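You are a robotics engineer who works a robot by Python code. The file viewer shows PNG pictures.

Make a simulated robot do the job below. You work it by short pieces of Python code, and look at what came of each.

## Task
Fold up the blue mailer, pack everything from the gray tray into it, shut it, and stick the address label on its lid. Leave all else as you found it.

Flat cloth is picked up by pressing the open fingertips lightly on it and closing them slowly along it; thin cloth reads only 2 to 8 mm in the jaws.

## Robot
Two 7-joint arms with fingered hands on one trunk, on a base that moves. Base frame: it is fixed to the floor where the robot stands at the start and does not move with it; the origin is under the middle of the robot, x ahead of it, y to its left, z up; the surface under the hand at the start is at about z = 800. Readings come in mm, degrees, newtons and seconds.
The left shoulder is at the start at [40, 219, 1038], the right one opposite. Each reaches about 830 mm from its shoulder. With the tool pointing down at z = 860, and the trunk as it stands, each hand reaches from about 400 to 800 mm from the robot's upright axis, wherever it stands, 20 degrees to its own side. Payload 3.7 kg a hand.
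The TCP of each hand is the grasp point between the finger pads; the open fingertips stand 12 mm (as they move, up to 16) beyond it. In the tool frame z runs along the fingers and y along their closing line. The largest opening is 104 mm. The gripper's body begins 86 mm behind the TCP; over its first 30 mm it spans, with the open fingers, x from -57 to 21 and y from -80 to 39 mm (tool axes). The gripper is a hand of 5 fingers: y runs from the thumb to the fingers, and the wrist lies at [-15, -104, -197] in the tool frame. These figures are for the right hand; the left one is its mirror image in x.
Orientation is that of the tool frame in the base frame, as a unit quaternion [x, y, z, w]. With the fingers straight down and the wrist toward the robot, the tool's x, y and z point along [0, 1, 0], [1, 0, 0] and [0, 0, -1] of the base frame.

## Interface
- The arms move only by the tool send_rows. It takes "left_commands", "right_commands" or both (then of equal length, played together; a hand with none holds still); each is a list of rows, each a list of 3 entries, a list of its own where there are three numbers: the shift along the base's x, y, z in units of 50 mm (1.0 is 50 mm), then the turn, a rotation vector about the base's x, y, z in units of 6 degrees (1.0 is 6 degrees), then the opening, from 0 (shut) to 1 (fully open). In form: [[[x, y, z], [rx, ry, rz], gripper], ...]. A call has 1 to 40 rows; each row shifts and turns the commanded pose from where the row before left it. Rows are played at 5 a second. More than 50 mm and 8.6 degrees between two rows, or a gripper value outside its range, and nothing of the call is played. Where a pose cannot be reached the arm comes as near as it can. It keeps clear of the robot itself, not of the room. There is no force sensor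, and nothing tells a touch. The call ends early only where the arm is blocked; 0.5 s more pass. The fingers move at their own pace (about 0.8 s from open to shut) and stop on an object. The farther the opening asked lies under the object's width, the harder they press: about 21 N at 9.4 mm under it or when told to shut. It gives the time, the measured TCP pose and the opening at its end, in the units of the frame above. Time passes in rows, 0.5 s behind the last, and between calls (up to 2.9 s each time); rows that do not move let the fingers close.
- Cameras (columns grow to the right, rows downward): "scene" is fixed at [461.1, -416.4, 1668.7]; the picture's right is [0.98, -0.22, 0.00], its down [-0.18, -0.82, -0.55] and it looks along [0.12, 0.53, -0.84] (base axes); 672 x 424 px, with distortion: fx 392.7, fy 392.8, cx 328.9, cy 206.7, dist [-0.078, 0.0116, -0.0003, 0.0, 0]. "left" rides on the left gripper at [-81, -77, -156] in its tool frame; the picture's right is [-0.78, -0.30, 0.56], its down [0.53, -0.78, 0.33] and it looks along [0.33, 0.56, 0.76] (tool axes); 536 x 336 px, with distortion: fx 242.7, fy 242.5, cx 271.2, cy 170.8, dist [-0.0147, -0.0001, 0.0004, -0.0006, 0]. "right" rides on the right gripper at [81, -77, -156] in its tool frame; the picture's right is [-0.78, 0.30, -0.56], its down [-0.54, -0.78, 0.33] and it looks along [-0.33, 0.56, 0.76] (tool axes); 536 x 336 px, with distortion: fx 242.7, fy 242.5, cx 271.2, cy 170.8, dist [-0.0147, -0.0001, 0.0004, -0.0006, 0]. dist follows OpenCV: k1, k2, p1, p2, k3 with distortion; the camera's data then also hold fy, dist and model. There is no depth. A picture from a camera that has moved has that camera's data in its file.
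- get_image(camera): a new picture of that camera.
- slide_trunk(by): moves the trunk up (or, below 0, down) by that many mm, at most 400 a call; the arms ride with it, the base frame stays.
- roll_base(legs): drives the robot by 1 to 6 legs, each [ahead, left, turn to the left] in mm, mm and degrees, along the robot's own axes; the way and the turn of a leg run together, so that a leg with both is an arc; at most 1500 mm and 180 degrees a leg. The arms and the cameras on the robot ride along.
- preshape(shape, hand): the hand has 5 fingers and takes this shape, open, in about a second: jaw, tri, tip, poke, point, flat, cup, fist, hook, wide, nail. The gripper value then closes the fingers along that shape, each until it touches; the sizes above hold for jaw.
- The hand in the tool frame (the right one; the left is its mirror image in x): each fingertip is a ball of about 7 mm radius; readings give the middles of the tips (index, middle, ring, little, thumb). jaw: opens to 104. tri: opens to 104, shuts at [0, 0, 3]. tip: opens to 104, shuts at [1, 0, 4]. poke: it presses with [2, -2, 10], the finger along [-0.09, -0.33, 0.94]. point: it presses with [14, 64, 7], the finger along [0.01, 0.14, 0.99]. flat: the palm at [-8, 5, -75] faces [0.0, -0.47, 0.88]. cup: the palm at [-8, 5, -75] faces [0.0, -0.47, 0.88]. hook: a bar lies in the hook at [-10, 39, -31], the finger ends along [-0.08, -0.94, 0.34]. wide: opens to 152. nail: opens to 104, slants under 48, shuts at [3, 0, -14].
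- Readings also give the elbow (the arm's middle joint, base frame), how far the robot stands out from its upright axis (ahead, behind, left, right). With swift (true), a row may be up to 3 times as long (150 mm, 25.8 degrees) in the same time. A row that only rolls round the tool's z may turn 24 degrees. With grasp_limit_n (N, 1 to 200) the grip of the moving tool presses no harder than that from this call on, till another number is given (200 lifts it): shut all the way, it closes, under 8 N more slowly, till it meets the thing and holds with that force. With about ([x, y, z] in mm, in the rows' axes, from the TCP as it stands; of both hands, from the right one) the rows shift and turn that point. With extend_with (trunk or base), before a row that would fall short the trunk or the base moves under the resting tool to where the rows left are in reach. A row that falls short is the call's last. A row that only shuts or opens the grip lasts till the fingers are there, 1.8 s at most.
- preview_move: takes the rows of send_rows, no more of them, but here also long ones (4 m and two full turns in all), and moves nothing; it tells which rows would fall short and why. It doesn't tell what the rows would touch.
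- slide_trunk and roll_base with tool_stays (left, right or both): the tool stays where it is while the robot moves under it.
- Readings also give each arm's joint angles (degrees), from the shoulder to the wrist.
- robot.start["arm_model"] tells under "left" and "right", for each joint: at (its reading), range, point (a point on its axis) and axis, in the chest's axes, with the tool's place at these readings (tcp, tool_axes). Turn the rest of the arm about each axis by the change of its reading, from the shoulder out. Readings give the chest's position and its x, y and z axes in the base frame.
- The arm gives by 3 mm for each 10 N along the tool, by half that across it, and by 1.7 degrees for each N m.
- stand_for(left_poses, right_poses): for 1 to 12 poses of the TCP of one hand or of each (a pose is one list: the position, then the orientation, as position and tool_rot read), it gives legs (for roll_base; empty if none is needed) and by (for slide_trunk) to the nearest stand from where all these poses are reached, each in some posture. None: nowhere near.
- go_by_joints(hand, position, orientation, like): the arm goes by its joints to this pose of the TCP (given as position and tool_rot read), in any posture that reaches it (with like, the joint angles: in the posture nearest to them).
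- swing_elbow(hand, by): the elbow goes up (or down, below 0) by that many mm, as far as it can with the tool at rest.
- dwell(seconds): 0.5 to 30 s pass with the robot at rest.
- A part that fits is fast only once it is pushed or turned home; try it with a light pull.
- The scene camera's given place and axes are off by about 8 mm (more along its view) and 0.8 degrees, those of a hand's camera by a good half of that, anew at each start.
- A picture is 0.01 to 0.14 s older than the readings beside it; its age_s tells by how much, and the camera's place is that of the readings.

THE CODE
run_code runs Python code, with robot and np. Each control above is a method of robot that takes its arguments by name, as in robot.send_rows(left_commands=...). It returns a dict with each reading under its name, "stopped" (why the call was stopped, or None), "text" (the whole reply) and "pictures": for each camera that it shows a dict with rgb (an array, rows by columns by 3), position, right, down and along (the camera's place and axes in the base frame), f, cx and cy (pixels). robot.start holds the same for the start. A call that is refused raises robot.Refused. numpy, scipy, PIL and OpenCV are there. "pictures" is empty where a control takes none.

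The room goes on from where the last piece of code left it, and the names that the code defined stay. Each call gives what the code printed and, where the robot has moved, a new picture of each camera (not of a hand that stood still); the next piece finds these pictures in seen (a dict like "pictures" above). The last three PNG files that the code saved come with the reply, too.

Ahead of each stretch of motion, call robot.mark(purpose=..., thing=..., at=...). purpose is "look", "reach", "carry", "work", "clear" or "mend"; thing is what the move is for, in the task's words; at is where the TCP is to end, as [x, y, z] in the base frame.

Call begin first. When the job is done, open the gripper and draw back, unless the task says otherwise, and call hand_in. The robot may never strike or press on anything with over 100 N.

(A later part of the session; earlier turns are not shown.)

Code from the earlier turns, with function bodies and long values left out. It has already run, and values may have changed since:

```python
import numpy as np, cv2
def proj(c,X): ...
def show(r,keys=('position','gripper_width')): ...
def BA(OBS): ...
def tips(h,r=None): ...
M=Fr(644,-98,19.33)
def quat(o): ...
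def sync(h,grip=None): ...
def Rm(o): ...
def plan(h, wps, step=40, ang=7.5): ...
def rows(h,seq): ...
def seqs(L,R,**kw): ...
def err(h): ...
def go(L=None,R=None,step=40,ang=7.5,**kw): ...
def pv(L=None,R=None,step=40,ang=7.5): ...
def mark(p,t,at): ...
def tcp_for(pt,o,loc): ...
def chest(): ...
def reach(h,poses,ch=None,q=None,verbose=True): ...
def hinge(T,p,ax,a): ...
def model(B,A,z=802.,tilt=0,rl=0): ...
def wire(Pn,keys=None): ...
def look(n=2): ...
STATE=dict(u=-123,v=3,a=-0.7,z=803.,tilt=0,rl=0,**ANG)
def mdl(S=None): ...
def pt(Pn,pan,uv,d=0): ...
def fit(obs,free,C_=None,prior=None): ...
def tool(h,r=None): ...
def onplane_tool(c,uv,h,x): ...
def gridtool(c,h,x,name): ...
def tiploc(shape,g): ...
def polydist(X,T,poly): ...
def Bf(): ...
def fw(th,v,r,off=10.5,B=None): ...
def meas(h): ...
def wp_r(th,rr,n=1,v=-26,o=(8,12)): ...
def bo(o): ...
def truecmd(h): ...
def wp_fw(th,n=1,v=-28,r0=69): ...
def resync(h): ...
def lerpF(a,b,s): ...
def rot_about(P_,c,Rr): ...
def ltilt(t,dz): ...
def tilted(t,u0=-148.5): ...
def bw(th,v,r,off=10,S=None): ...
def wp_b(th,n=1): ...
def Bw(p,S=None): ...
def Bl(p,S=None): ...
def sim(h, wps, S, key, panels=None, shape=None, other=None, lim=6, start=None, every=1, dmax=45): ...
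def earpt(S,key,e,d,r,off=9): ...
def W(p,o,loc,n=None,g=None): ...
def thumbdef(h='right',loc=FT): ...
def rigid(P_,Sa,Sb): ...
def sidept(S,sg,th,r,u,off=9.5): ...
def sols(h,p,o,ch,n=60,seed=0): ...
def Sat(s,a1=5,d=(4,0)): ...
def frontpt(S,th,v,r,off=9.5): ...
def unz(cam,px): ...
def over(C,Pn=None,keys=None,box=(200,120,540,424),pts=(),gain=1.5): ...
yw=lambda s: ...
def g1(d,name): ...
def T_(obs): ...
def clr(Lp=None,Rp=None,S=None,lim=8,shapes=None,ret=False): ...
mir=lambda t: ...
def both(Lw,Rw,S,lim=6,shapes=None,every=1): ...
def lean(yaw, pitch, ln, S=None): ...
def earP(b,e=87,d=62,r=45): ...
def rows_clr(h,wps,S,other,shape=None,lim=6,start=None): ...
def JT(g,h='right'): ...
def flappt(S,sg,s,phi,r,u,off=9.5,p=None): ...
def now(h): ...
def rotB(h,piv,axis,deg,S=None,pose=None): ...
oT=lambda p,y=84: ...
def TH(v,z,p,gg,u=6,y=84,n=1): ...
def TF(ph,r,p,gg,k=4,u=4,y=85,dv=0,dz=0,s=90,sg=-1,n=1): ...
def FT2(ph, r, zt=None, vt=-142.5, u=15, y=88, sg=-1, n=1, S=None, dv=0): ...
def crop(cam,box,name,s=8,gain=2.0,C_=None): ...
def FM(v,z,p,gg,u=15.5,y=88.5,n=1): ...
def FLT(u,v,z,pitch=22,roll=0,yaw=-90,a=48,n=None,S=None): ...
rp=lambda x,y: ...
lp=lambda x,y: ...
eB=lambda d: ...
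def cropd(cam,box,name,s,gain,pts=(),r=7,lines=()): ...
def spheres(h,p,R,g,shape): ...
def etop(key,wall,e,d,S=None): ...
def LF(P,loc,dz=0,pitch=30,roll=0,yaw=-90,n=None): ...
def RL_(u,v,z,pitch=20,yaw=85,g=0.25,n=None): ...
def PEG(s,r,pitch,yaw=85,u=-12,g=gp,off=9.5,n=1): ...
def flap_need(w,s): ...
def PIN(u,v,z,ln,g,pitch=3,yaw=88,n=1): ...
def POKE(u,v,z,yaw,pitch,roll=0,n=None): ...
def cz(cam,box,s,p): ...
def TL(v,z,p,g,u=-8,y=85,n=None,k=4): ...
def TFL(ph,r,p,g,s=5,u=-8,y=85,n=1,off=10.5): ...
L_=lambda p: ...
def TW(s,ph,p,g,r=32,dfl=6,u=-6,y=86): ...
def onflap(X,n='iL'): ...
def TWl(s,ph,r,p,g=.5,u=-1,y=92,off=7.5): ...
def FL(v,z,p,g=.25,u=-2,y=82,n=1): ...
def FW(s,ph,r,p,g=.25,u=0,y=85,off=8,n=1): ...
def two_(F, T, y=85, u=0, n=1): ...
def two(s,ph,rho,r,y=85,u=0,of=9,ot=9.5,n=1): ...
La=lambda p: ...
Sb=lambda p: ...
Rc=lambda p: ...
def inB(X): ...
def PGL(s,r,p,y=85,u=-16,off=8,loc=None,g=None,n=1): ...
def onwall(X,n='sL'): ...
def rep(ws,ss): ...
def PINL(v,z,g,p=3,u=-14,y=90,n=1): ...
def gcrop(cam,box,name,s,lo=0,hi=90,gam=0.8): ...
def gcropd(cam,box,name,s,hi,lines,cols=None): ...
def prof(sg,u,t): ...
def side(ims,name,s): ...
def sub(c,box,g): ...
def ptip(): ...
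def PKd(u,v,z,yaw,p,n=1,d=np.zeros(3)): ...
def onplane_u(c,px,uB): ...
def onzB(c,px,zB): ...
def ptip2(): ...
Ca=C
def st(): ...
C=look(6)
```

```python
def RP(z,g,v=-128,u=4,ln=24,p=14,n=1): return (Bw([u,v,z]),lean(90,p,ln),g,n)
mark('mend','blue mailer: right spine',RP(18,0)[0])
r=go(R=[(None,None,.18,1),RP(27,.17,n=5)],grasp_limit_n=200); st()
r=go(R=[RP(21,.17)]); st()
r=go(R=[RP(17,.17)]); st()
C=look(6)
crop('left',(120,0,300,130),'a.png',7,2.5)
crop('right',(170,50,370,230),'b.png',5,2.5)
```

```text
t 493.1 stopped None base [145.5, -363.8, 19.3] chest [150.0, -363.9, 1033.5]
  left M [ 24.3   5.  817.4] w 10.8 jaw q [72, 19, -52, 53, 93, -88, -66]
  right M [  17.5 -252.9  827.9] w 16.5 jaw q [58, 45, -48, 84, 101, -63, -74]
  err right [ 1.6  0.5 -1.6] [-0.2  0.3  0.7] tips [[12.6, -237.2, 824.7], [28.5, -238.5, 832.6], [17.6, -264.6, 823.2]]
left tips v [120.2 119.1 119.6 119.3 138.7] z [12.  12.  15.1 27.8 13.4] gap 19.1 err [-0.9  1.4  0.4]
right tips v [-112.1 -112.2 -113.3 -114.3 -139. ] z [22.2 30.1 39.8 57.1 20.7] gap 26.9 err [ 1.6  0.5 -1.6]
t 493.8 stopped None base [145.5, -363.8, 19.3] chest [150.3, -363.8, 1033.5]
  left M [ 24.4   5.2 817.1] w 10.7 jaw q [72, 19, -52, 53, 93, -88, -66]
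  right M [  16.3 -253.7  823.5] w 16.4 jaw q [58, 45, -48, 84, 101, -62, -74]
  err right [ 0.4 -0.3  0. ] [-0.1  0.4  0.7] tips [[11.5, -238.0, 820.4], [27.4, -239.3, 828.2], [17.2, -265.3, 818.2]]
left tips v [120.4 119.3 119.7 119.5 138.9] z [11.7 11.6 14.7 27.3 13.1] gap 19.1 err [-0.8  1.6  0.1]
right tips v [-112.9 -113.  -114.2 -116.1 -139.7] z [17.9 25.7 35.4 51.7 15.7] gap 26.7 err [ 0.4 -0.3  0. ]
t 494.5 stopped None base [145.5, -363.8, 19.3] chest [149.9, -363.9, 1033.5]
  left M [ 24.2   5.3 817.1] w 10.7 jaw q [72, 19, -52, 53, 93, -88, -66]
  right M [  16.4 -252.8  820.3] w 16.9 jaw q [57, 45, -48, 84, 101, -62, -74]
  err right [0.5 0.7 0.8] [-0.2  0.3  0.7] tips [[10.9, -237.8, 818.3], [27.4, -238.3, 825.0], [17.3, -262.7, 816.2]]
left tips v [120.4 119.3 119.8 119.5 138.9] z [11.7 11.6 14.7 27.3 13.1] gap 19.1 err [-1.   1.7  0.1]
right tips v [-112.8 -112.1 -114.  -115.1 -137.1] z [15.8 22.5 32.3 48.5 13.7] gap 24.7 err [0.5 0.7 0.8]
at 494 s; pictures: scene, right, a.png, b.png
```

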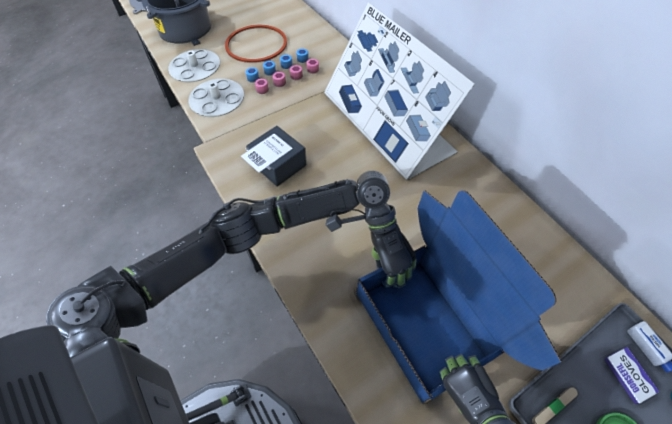

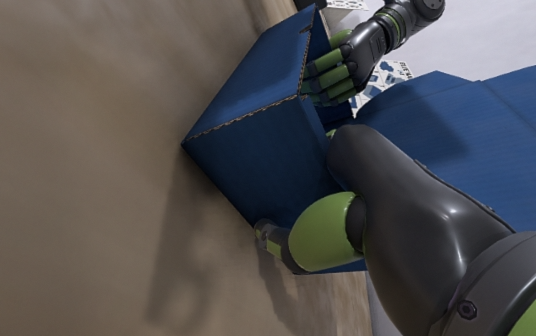

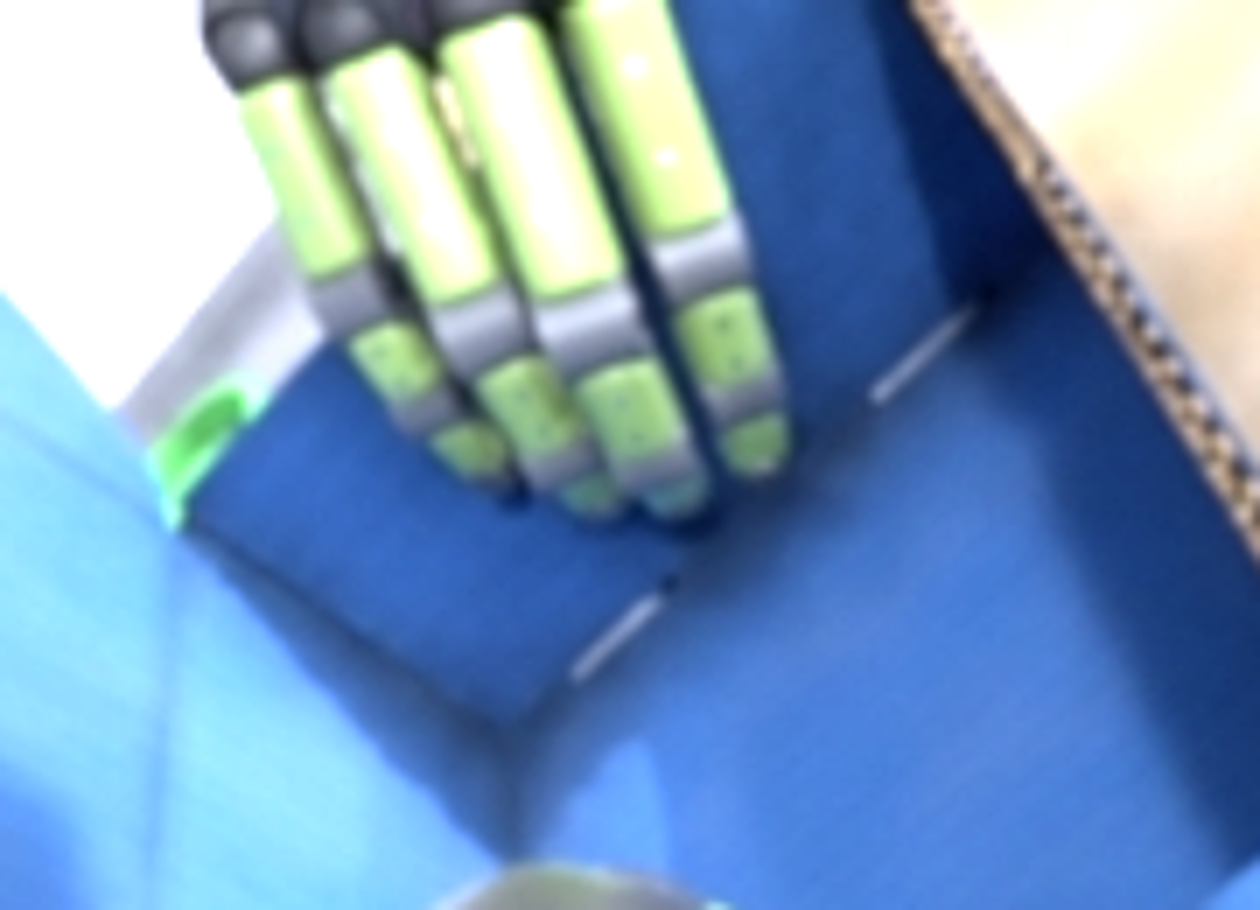

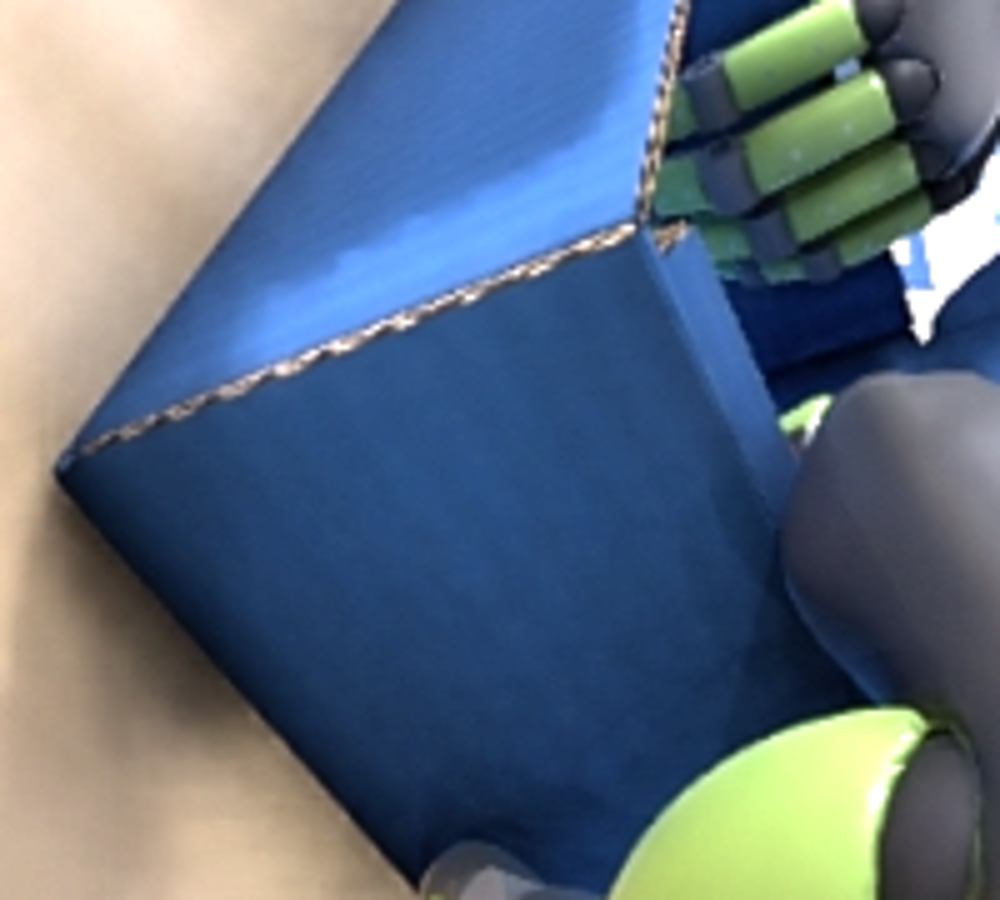

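```python
C1=C
r=go(R=[RP(11,.17)]); st()
C=look(6)
def cmp2(A,B_):
    bx=(190,30,280,110); side([sub(A['left'],bx,3),sub(B_['left'],bx,3)],'a.png',8)
    bx=(285,80,345,130); side([sub(A['right'],bx,3),sub(B_['right'],bx,3)],'b.png',12)
cmp2(C1,C)
```

```text
t 495.2 stopped None base [145.5, -363.8, 19.3] chest [148.3, -366.6, 1033.6]
  left M [ 23.5   5.6 817.3] w 10.7 jaw q [72, 19, -52, 52, 93, -88, -66]
  right M [  16.9 -254.5  818.5] w 16.9 jaw q [57, 44, -48, 84, 101, -62, -75]
  err right [ 1.  -1.1  5. ] [-0.1  0.3  0.5] tips [[11.5, -239.6, 816.5], [28.0, -240.2, 823.2], [18.2, -265.7, 814.8]]
left tips v [120.7 119.6 120.1 119.8 139.2] z [11.9 11.9 15.  27.6 13.3] gap 19.1 err [-1.7  2.1  0.3]
right tips v [-114.5 -113.8 -115.9 -117.  -140. ] z [14.  20.7 30.5 46.7 12.3] gap 25.8 err [ 1.  -1.1  5. ]
at 495 s; pictures: scene, a.png, b.png
```

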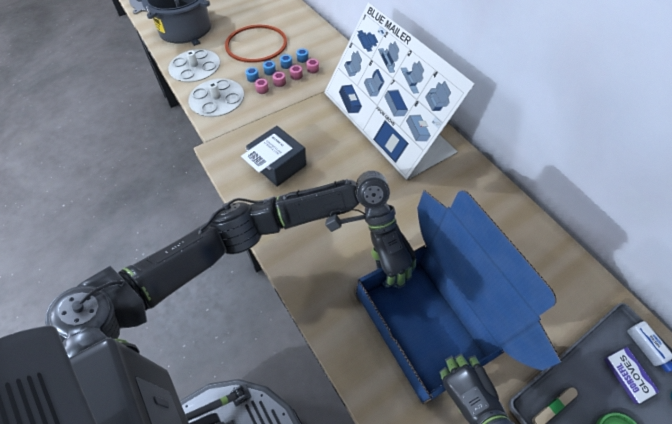

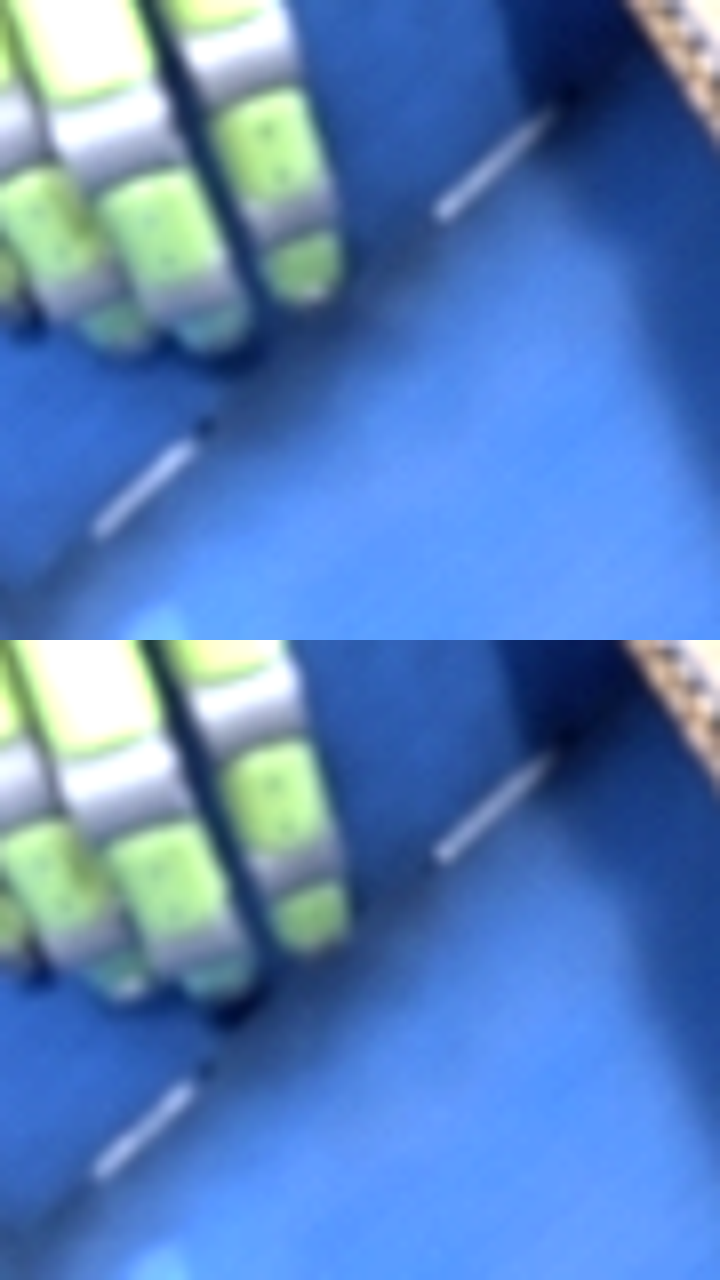

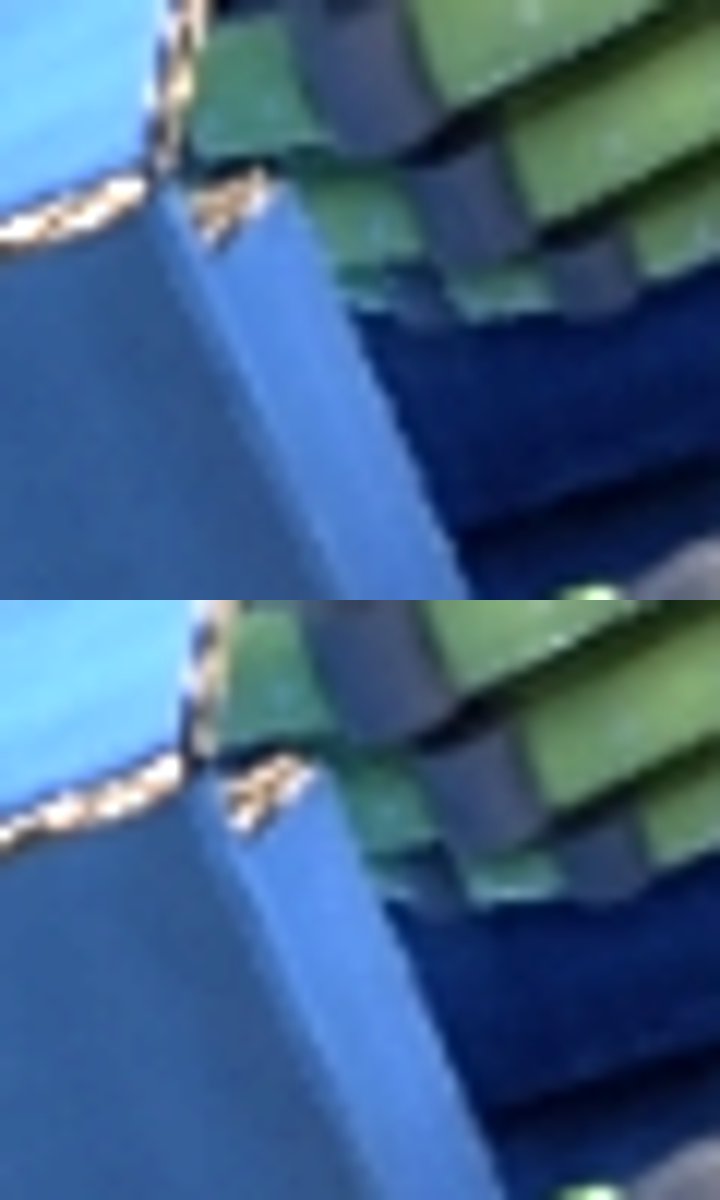

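```python
c=C['right']
for t in (0,15,30,45,60):
    a_=np.array(proj(c,M.w(Bw([-82,-131.5,79])))); b_=np.array(proj(c,M.w(Bw([-82,-131.5+6.5*np.cos(np.radians(t)),79+6.5*np.sin(np.radians(t))])))); d_=b_-a_
    print(t,(d_*12).round(),(d_/np.linalg.norm(d_)).round(2))
C1=C
r=go(R=[RP(8,.17,v=-129.5)]); st()
r=go(R=[RP(8,0,v=-129.5),RP(8,0,v=-129.5)],grasp_limit_n=200); st()
C=look(6); cmp2(C1,C)
```

```text
0 [ 12. -65.] [ 0.18 -0.98]
15 [ 50. -80.] [ 0.54 -0.84]
30 [ 86. -89.] [ 0.69 -0.72]
45 [117. -93.] [ 0.78 -0.62]
60 [140. -91.] [ 0.84 -0.54]
t 495.9 stopped None base [145.5, -363.7, 19.3] chest [148.1, -366.5, 1033.6]
  left M [ 23.5   5.6 817.4] w 10.7 jaw q [72, 19, -52, 52, 93, -88, -66]
  right M [  16.6 -254.   817.2] w 17.3 jaw q [57, 44, -48, 84, 101, -62, -75]
  err right [0.8 0.9 6.7] [0.  0.4 0.6] tips [[12.1, -239.3, 815.8], [27.7, -239.6, 821.9], [17.4, -263.8, 814.4]]
left tips v [120.7 119.6 120.1 119.9 139.2] z [12.  12.  15.1 27.8 13.4] gap 19.1 err [-1.7  2.1  0.4]
right tips v [-114.2 -113.3 -115.1 -116.5 -138.2] z [13.3 19.4 29.6 45.4 11.9] gap 24.5 err [0.8 0.9 6.7]
t 496.9 stopped None base [145.5, -363.7, 19.3] chest [148.3, -366.3, 1033.6]
  left M [ 23.6   5.6 817.5] w 10.7 jaw q [72, 19, -52, 52, 93, -88, -66]
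  right M [  16.6 -254.1  816.8] w 12.1 jaw q [57, 44, -48, 83, 101, -62, -75]
  err right [0.8 0.8 6.3] [-0.1  0.9  0.5] tips [[12.8, -244.8, 816.1], [27.7, -244.1, 821.3], [18.0, -263.5, 812.6]]
left tips v [120.7 119.6 120.1 119.6 139.2] z [12.1 12.1 15.2 27.8 13.5] gap 19.1 err [-1.6  2.   0.5]
right tips v [-119.6 -117.8 -117.8 -118.5 -137.9] z [13.6 18.8 28.9 44.6 10.1] gap 19.2 err [0.8 0.8 6.3]
at 497 s; pictures: scene, right, a.png, b.png
```

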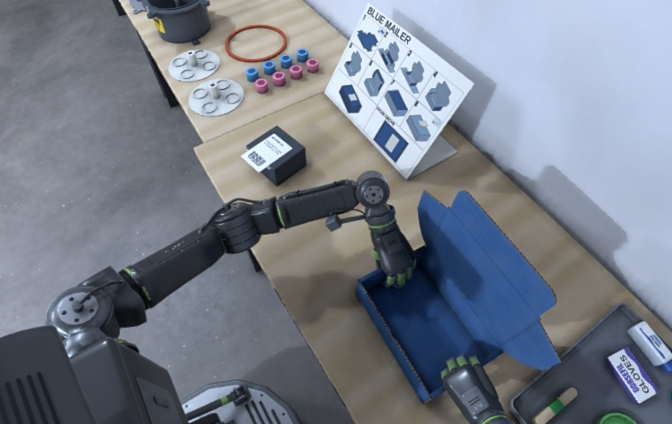

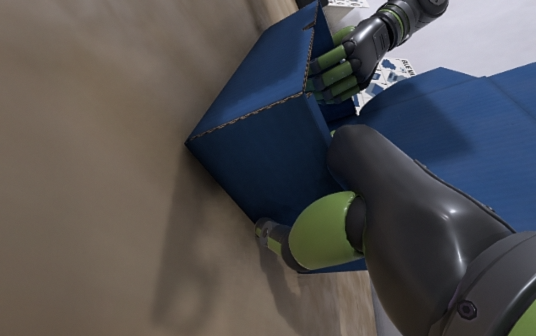

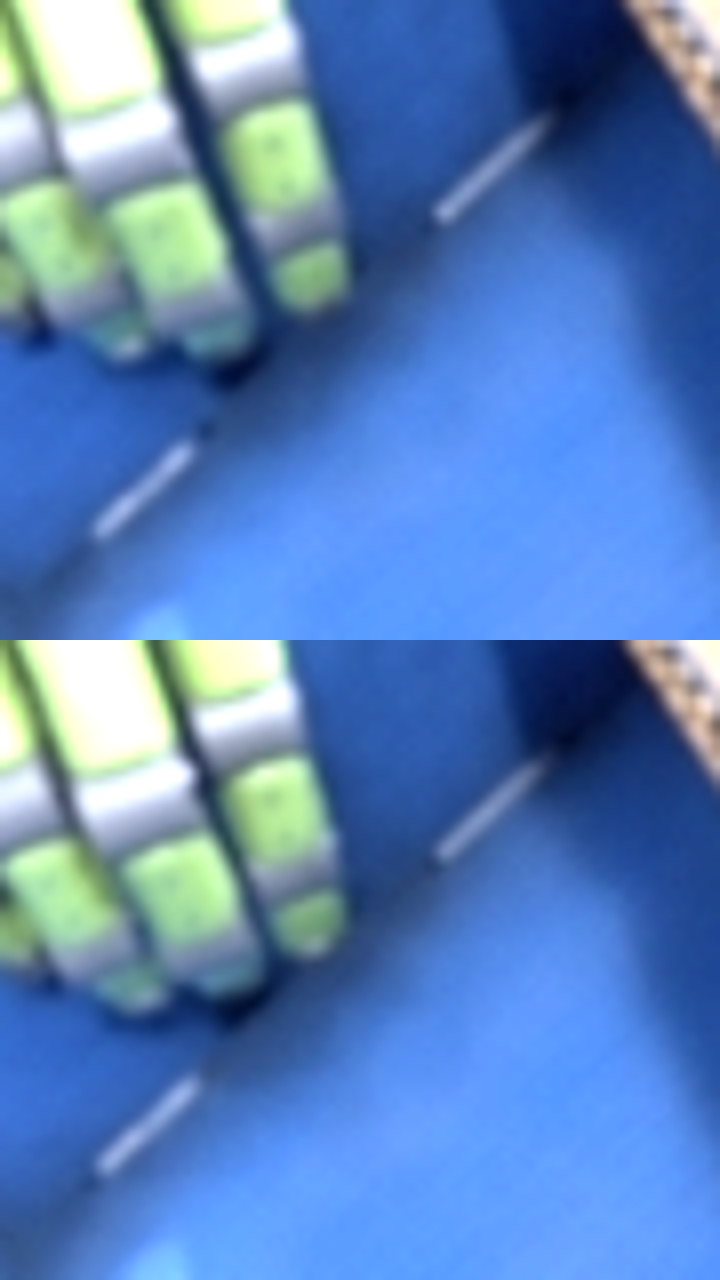

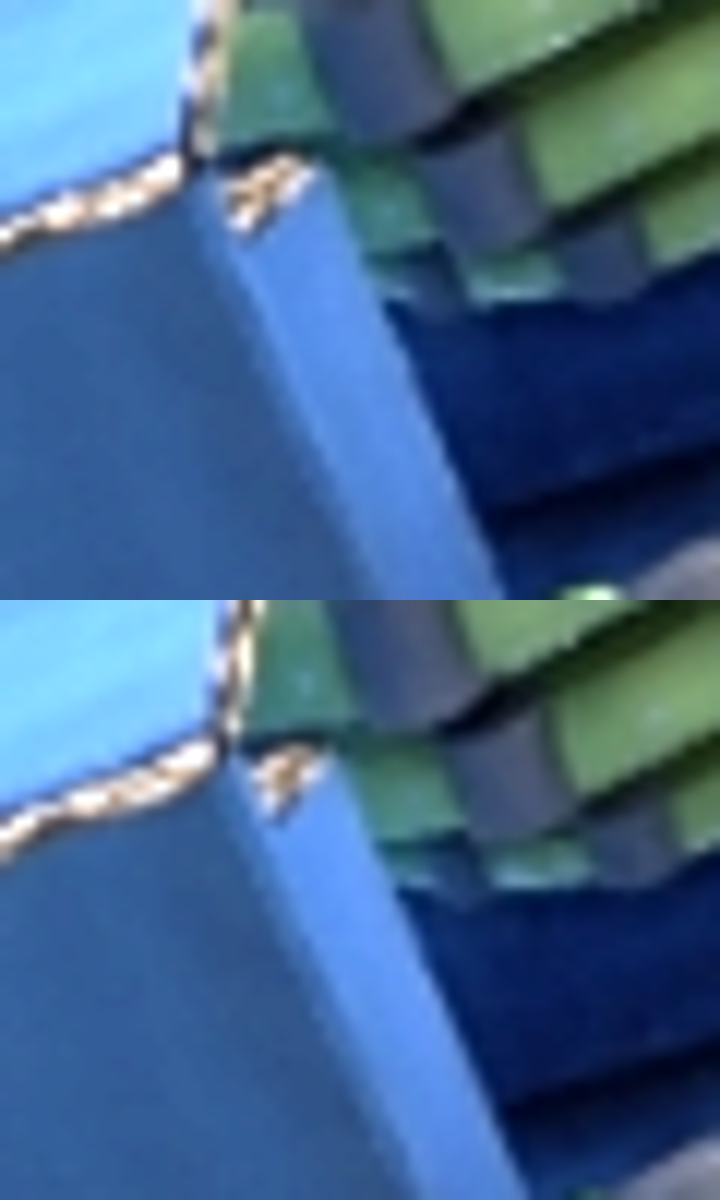

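```python
from scipy.ndimage import map_coordinates
def prof(c,u0,u1,name=''):
    im=c['rgb'].astype(float); hs=np.arange(-10,12.1,1.0); out=[]
    for h in hs:
        P=np.array([proj(c,M.w(Bw([u,-123.5,h]))) for u in np.linspace(u0,u1,20)])
        out.append([map_coordinates(im[...,k],[P[:,1],P[:,0]],order=1).mean() for k in (0,2)])
    out=np.array(out); print(name,'R',out[:,0].round().astype(int).tolist()); return out
for nm,c in (('open 487',Ca['left']),('pressed-open',C1['left']),('pressed-shut',C['left'])):
    prof(c,38,55,nm+' back'); prof(c,-50,-38,nm+' front'); 
for nm,c in (('pressed-open',C1['left']),('pressed-shut',C['left'])):
    im=c['rgb'].astype(float); hs=np.arange(-10,12.1,1.0)
    print(nm,'B between',[int(np.mean([map_coordinates(im[...,2],np.array(proj(c,M.w(Bw([u,-123.5,h]))))[::-1,None],order=1)[0] for u in np.linspace(66,76,8)])) for h in hs])
gcrop('left',(190,30,280,110),'a.png',12,10,90)
```

```text
open 487 back R [22, 21, 20, 19, 18, 16, 16, 18, 23, 27, 29, 28, 26, 24, 25, 27, 30, 32, 34, 37, 40, 44, 47]
open 487 front R [22, 21, 20, 18, 17, 17, 22, 33, 48, 57, 55, 44, 31, 24, 21, 21, 21, 21, 22, 22, 22, 22, 22]
pressed-open back R [22, 21, 20, 20, 21, 23, 30, 38, 44, 42, 35, 26, 20, 18, 17, 17, 17, 18, 17, 17, 17, 17, 17]
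pressed-open front R [17, 16, 15, 15, 15, 17, 22, 30, 35, 34, 27, 19, 14, 12, 12, 13, 13, 14, 14, 14, 14, 14, 15]
pressed-shut back R [23, 22, 22, 23, 26, 32, 39, 44, 43, 36, 27, 20, 18, 17, 17, 17, 17, 17, 17, 17, 17, 16, 16]
pressed-shut front R [16, 16, 15, 15, 16, 20, 26, 31, 31, 26, 18, 14, 12, 12, 12, 13, 13, 14, 14, 14, 14, 15, 15]
pressed-open B between [60, 58, 56, 53, 51, 49, 48, 47, 47, 49, 51, 54, 56, 58, 59, 61, 62, 63, 63, 63, 63, 64, 64]
pressed-shut B between [61, 59, 57, 55, 53, 50, 49, 48, 49, 50, 52, 53, 55, 56, 58, 59, 60, 61, 62, 63, 64, 65, 66]
at 497 s; pictures: a.png
```

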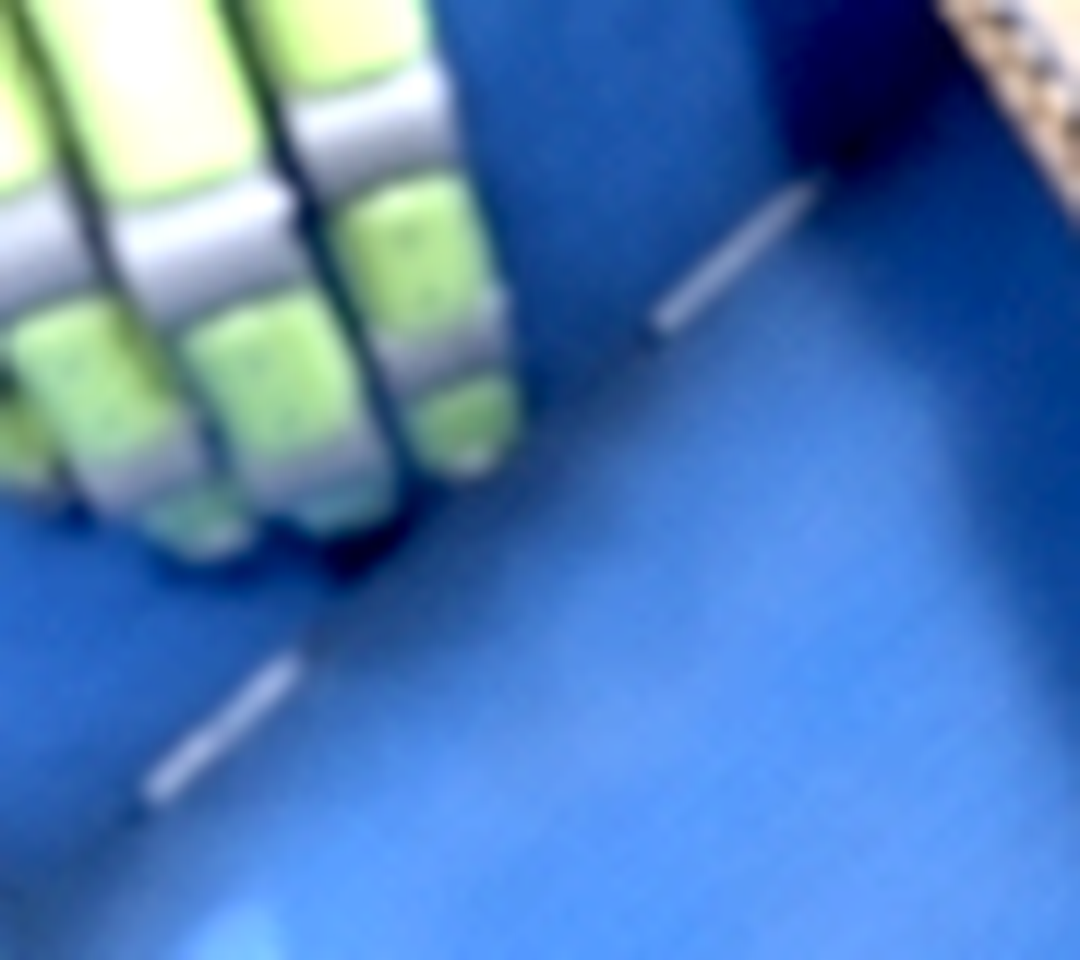

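```python
C1=C
r=go(R=[RP(8,.19,v=-129.5)]); st()
r=go(R=[RP(2,.19,v=-129.5,n=2)]); st()
C=look(6); cmp2(C1,C)
prof(C['left'],38,55,'back'); x=prof(C['left'],-50,-38,'front')
```

```text
t 498.1 stopped None base [145.5, -363.7, 19.3] chest [148.4, -366.2, 1033.5]
  left M [ 23.6   5.6 817. ] w 10.7 jaw q [72, 19, -52, 52, 93, -88, -66]
  right M [  16.7 -253.   817. ] w 18.8 jaw q [57, 44, -48, 83, 102, -62, -75]
  err right [0.9 1.9 6.5] [0.3 0.7 0.6] tips [[11.2, -238.8, 814.9], [28.0, -238.8, 822.4], [17.5, -265.7, 812.3]]
left tips v [120.7 119.6 120.1 119.6 139.2] z [11.6 11.6 14.7 27.3 13. ] gap 19.1 err [-1.6  2.   0. ]
right tips v [-113.8 -112.4 -113.  -114.2 -140.1] z [12.4 19.9 28.5 46.6  9.8] gap 27.0 err [0.9 1.9 6.5]
t 499.0 stopped None base [145.5, -363.8, 19.3] chest [147.2, -364.9, 1033.6]
  left M [ 23.2   5.4 817.3] w 10.7 jaw q [72, 18, -52, 52, 93, -88, -66]
  right M [  15.5 -254.2  815.8] w 18.8 jaw q [57, 44, -48, 83, 102, -62, -75]
  err right [-0.2  0.8 11.3] [0.5 0.8 0.5] tips [[10.1, -240.0, 813.8], [26.9, -240.0, 821.2], [16.3, -266.9, 811.0]]
left tips v [120.5 119.4 119.9 119.4 139. ] z [11.9 11.9 15.  27.6 13.3] gap 19.1 err [-2.   1.8  0.3]
right tips v [-115.  -113.7 -114.3 -115.5 -141.4] z [11.3 18.7 27.3 45.3  8.5] gap 27.0 err [-0.2  0.8 11.3]
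back R [22, 22, 22, 24, 28, 32, 33, 30, 24, 19, 16, 15, 15, 15, 16, 15, 15, 14, 14, 14, 14, 14, 14]
front R [16, 16, 15, 16, 19, 22, 25, 23, 18, 14, 11, 11, 11, 12, 12, 12, 13, 13, 13, 14, 14, 15, 15]
at 499 s; pictures: scene, right, a.png, b.png
```

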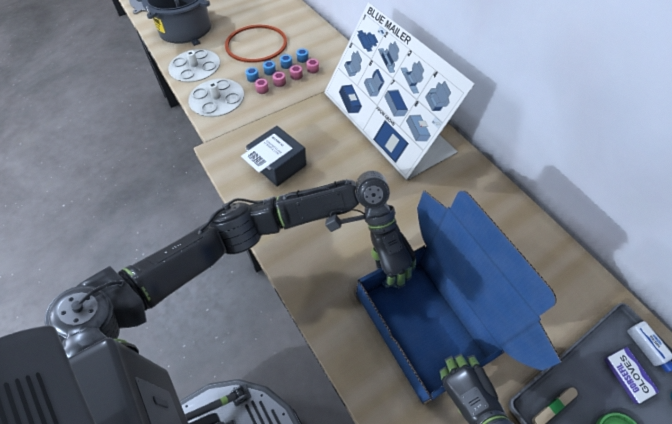

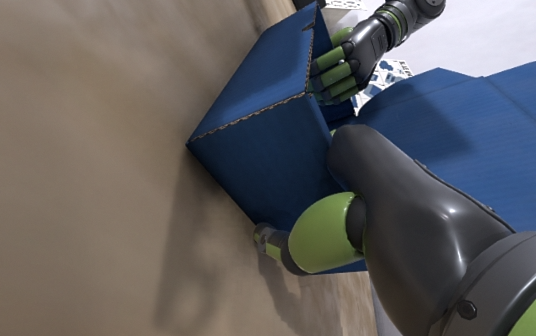

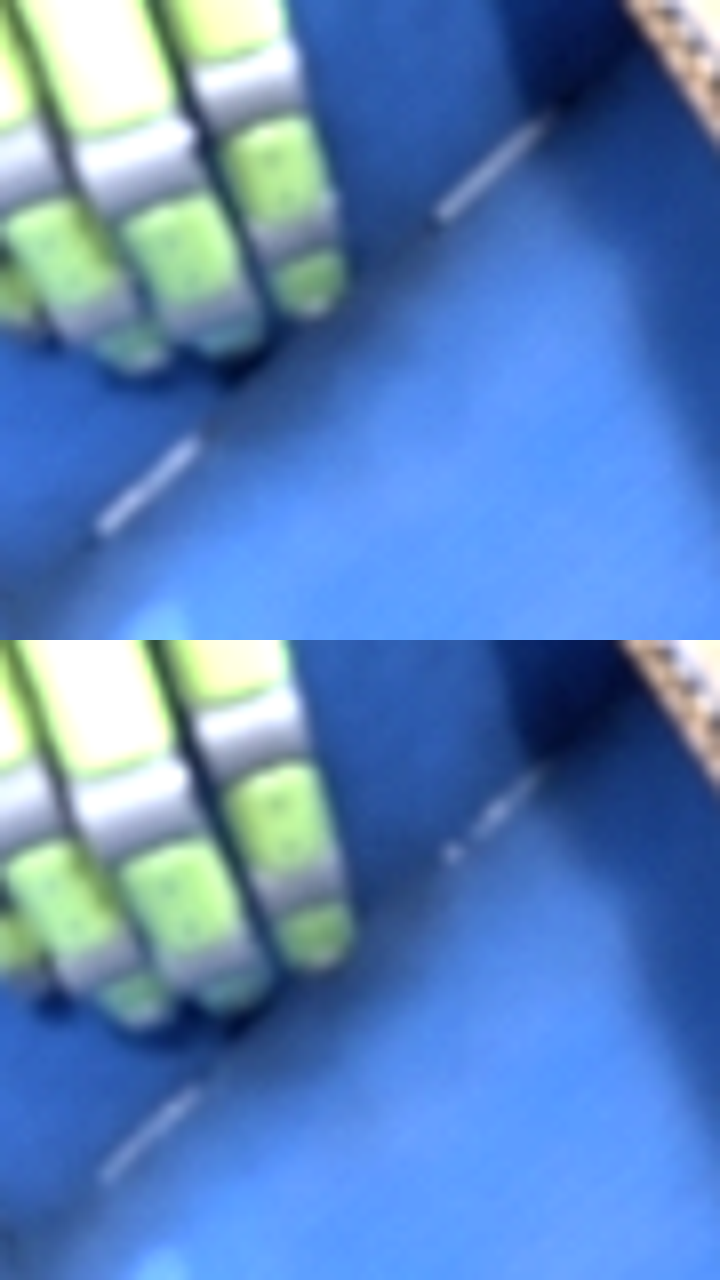

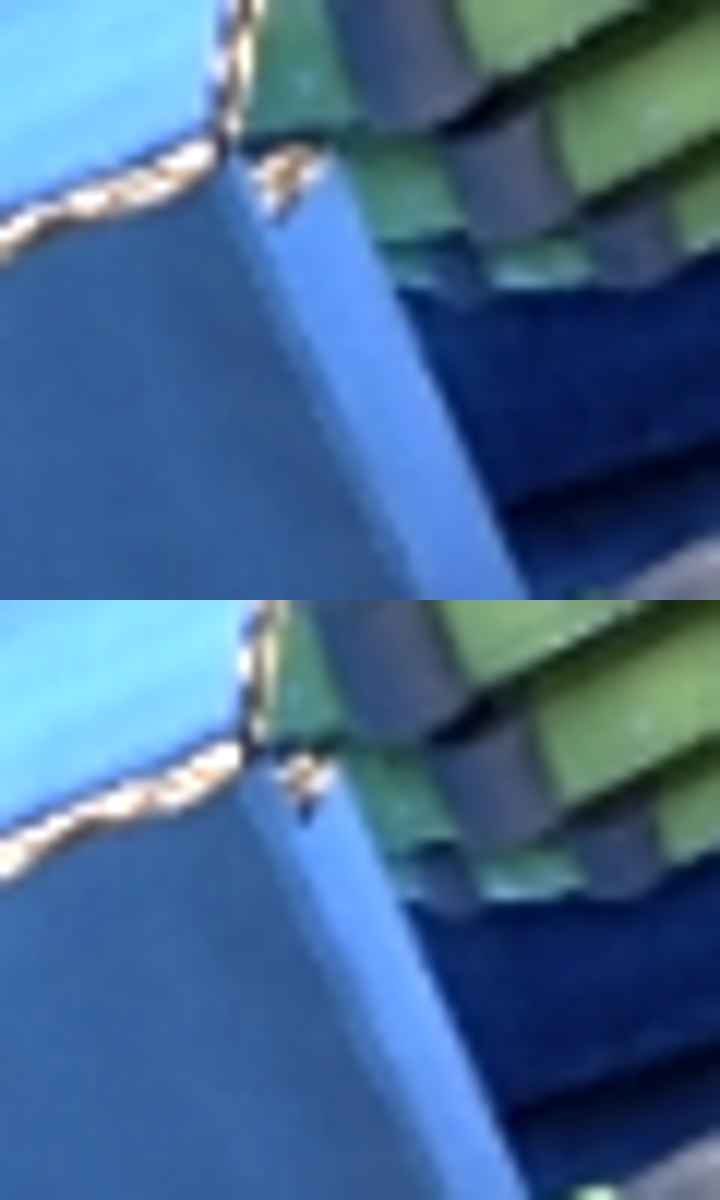

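```python
C1=C
r=go(R=[RP(-4,.19,v=-129.5,n=2)]); st()
C=look(6); cmp2(C1,C)
prof(C['left'],38,55,'back'); x=prof(C['left'],-50,-38,'front')
```

```text
t 499.9 stopped None base [145.5, -363.7, 19.3] chest [146.0, -364.6, 1033.9]
  left M [ 23.2   5.4 817.6] w 10.4 jaw q [72, 18, -52, 52, 93, -88, -66]
  right M [  15.6 -252.7  815. ] w 22.3 jaw q [57, 44, -48, 83, 102, -62, -75]
  err right [-0.2  2.2 16.5] [0.7 1.2 0.5] tips [[11.3, -238.1, 813.1], [27.0, -238.5, 820.3], [16.5, -267.7, 810.0]]
left tips v [120.5 119.6 120.  119.7 139. ] z [12.2 12.8 15.4 27.9 13.6] gap 19.0 err [-2.   1.8  0.6]
right tips v [-113.  -112.3 -112.9 -114.2 -142.1] z [10.6 17.8 26.4 44.3  7.5] gap 29.5 err [-0.2  2.2 16.5]
back R [24, 23, 23, 25, 29, 34, 37, 36, 30, 22, 17, 16, 15, 15, 15, 15, 15, 15, 14, 14, 14, 14, 14]
front R [18, 17, 17, 17, 20, 25, 30, 31, 26, 19, 14, 12, 12, 12, 12, 13, 13, 13, 14, 14, 15, 15, 16]
at 500 s; pictures: scene, right, a.png, b.png
```

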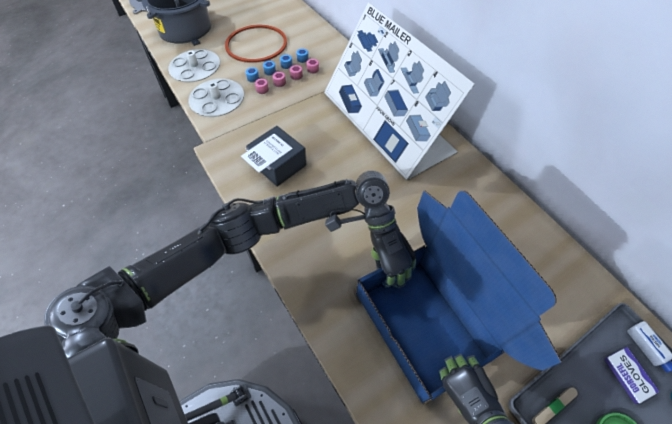

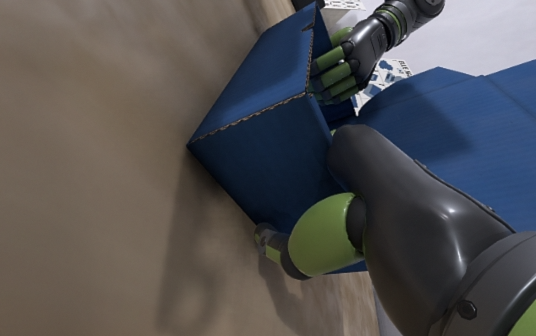

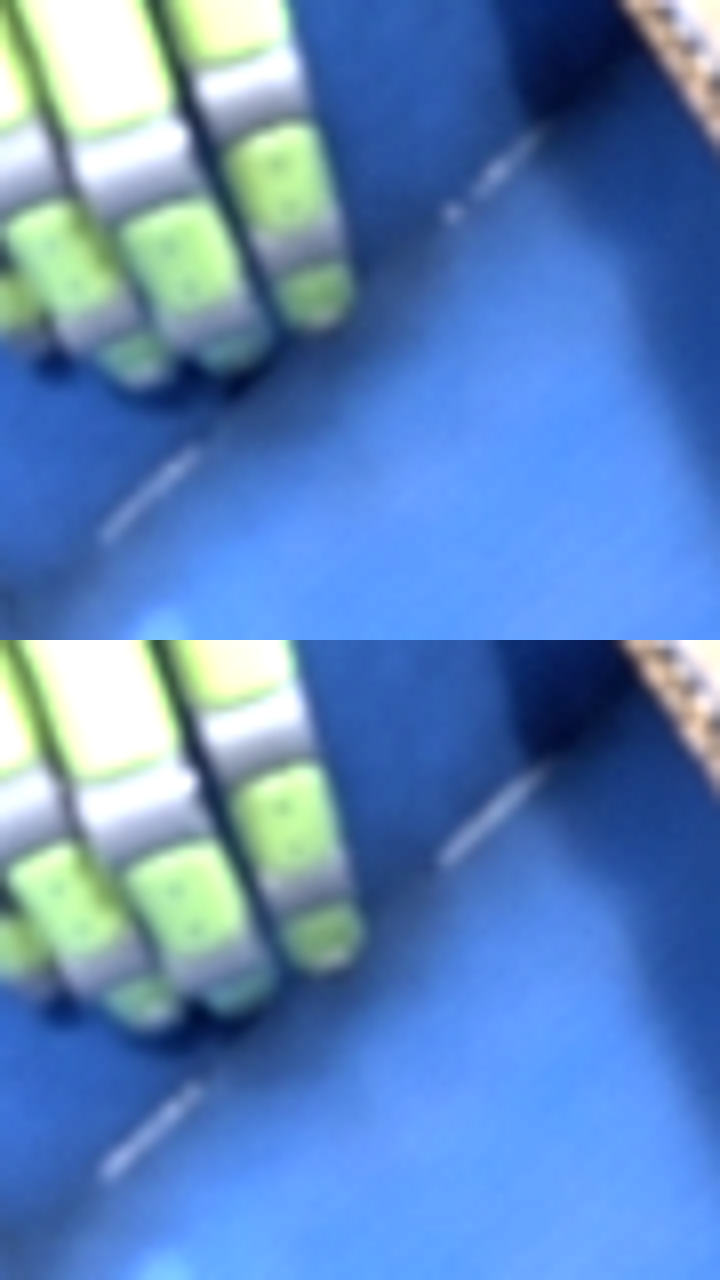

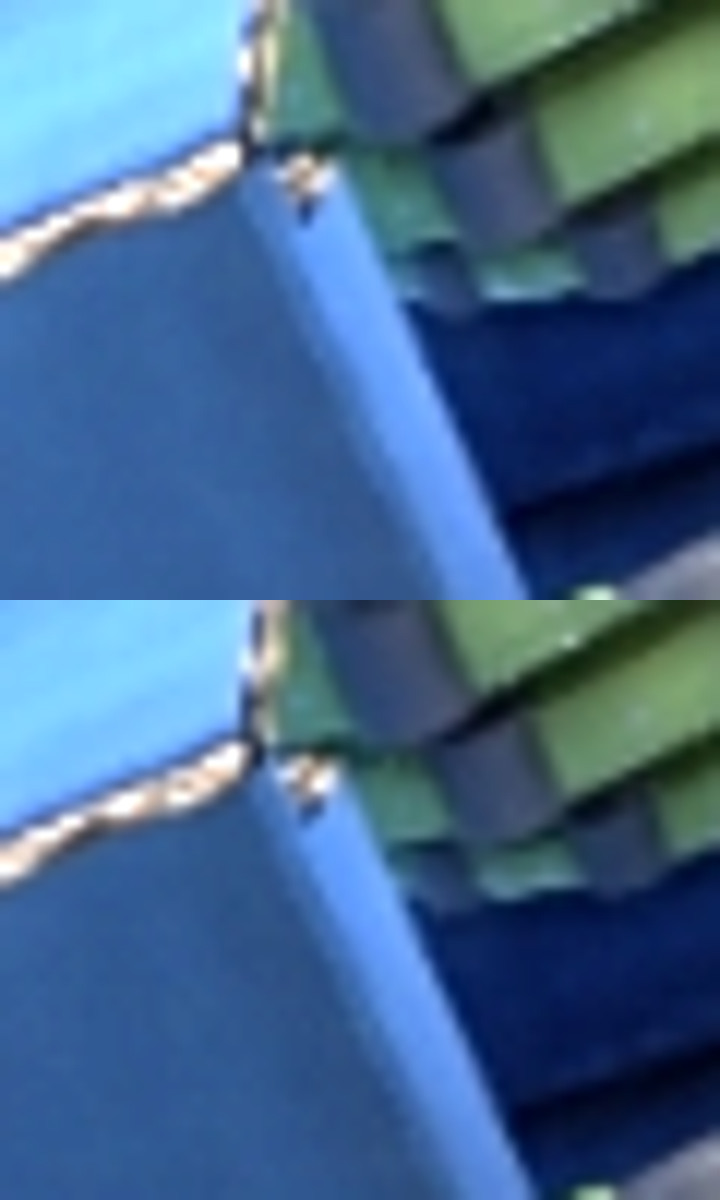

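```python
r=go(R=[RP(-1,.19,v=-128.5,n=1)])
r=robot.dwell(seconds=8); show(r); st()
C1=look(6); prof(C1['left'],38,55,'back'); x=prof(C1['left'],-50,-38,'front')
r=go(R=[RP(12,.19,v=-128.5,n=2),RP(23,.28,v=-127.5,n=2)]); st()
C=look(6); cmp2(C1,C)
prof(C['left'],38,55,'back'); x=prof(C['left'],-50,-38,'front')
```

```text
t 500.5 stopped None base [145.5, -363.8, 19.3] chest [146.3, -364.8, 1033.9]
  left M [ 23.1   5.5 817.3] w 10.4 jaw q [72, 18, -52, 52, 93, -88, -66]
  right M [  15.5 -252.9  815.4] w 20.0 jaw q [57, 44, -48, 83, 102, -62, -75]
  err right [-0.4  1.1 13.9] [0.7 1.1 0.6] tips [[11.1, -238.5, 813.2], [26.8, -238.7, 820.7], [16.6, -266.3, 809.9]]
t 508.5 stopped None base [145.5, -363.8, 19.3] chest [146.1, -364.8, 1033.9]
  left M [ 23.    5.4 817.5] w 10.0 jaw q [72, 18, -52, 52, 93, -88, -66]
  right M [  15.7 -252.3  815.2] w 19.9 jaw q [57, 44, -48, 83, 102, -62, -75]
left tips v [121.3 119.7 119.8 120.7 139. ] z [12.3 14.2 14.7 29.5 13.5] gap 18.5 err [-2.2  1.8  0.5]
right tips v [-110.9 -112.5 -114.8 -116.4 -139.4] z [10.9 18.5 25.6 42.3  8.2] gap 27.7 err [-0.2  1.6 13.7]
back R [23, 23, 23, 25, 27, 30, 31, 28, 22, 18, 16, 15, 16, 16, 16, 16, 16, 16, 16, 16, 16, 16, 16]
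front R [17, 17, 16, 17, 19, 22, 24, 22, 18, 13, 12, 11, 12, 12, 12, 12, 12, 13, 13, 14, 14, 15, 15]
t 509.8 stopped None base [145.5, -363.7, 19.3] chest [148.7, -365.5, 1034.2]
  left M [ 24.8   4.1 816.7] w 9.5 jaw q [72, 19, -52, 53, 93, -88, -66]
  right M [  17.7 -254.4  824.7] w 28.5 jaw q [58, 44, -47, 84, 101, -63, -74]
  err right [ 1.8 -1.5 -0.8] [-0.   0.3  0.7] tips [[12.3, -232.5, 823.6], [28.2, -233.5, 830.9], [19.1, -273.1, 818.6]]
left tips v [119.8 118.5 118.6 118.2 137.3] z [10.4 13.4 13.5 27.2 11.6] gap 18.1 err [-0.4  0.5 -0.3]
right tips v [-107.4 -107.2 -107.3 -108.1 -147.3] z [21.1 28.4 36.5 54.9 16.1] gap 40.0 err [ 1.8 -1.5 -0.8]
back R [25, 25, 24, 24, 24, 24, 25, 27, 28, 27, 24, 21, 19, 18, 18, 18, 18, 17, 17, 17, 16, 16, 16]
front R [17, 17, 16, 15, 15, 14, 13, 14, 15, 15, 14, 13, 11, 10, 10, 11, 11, 12, 13, 13, 13, 14, 15]
at 510 s; pictures: scene, right, a.png, b.png
```

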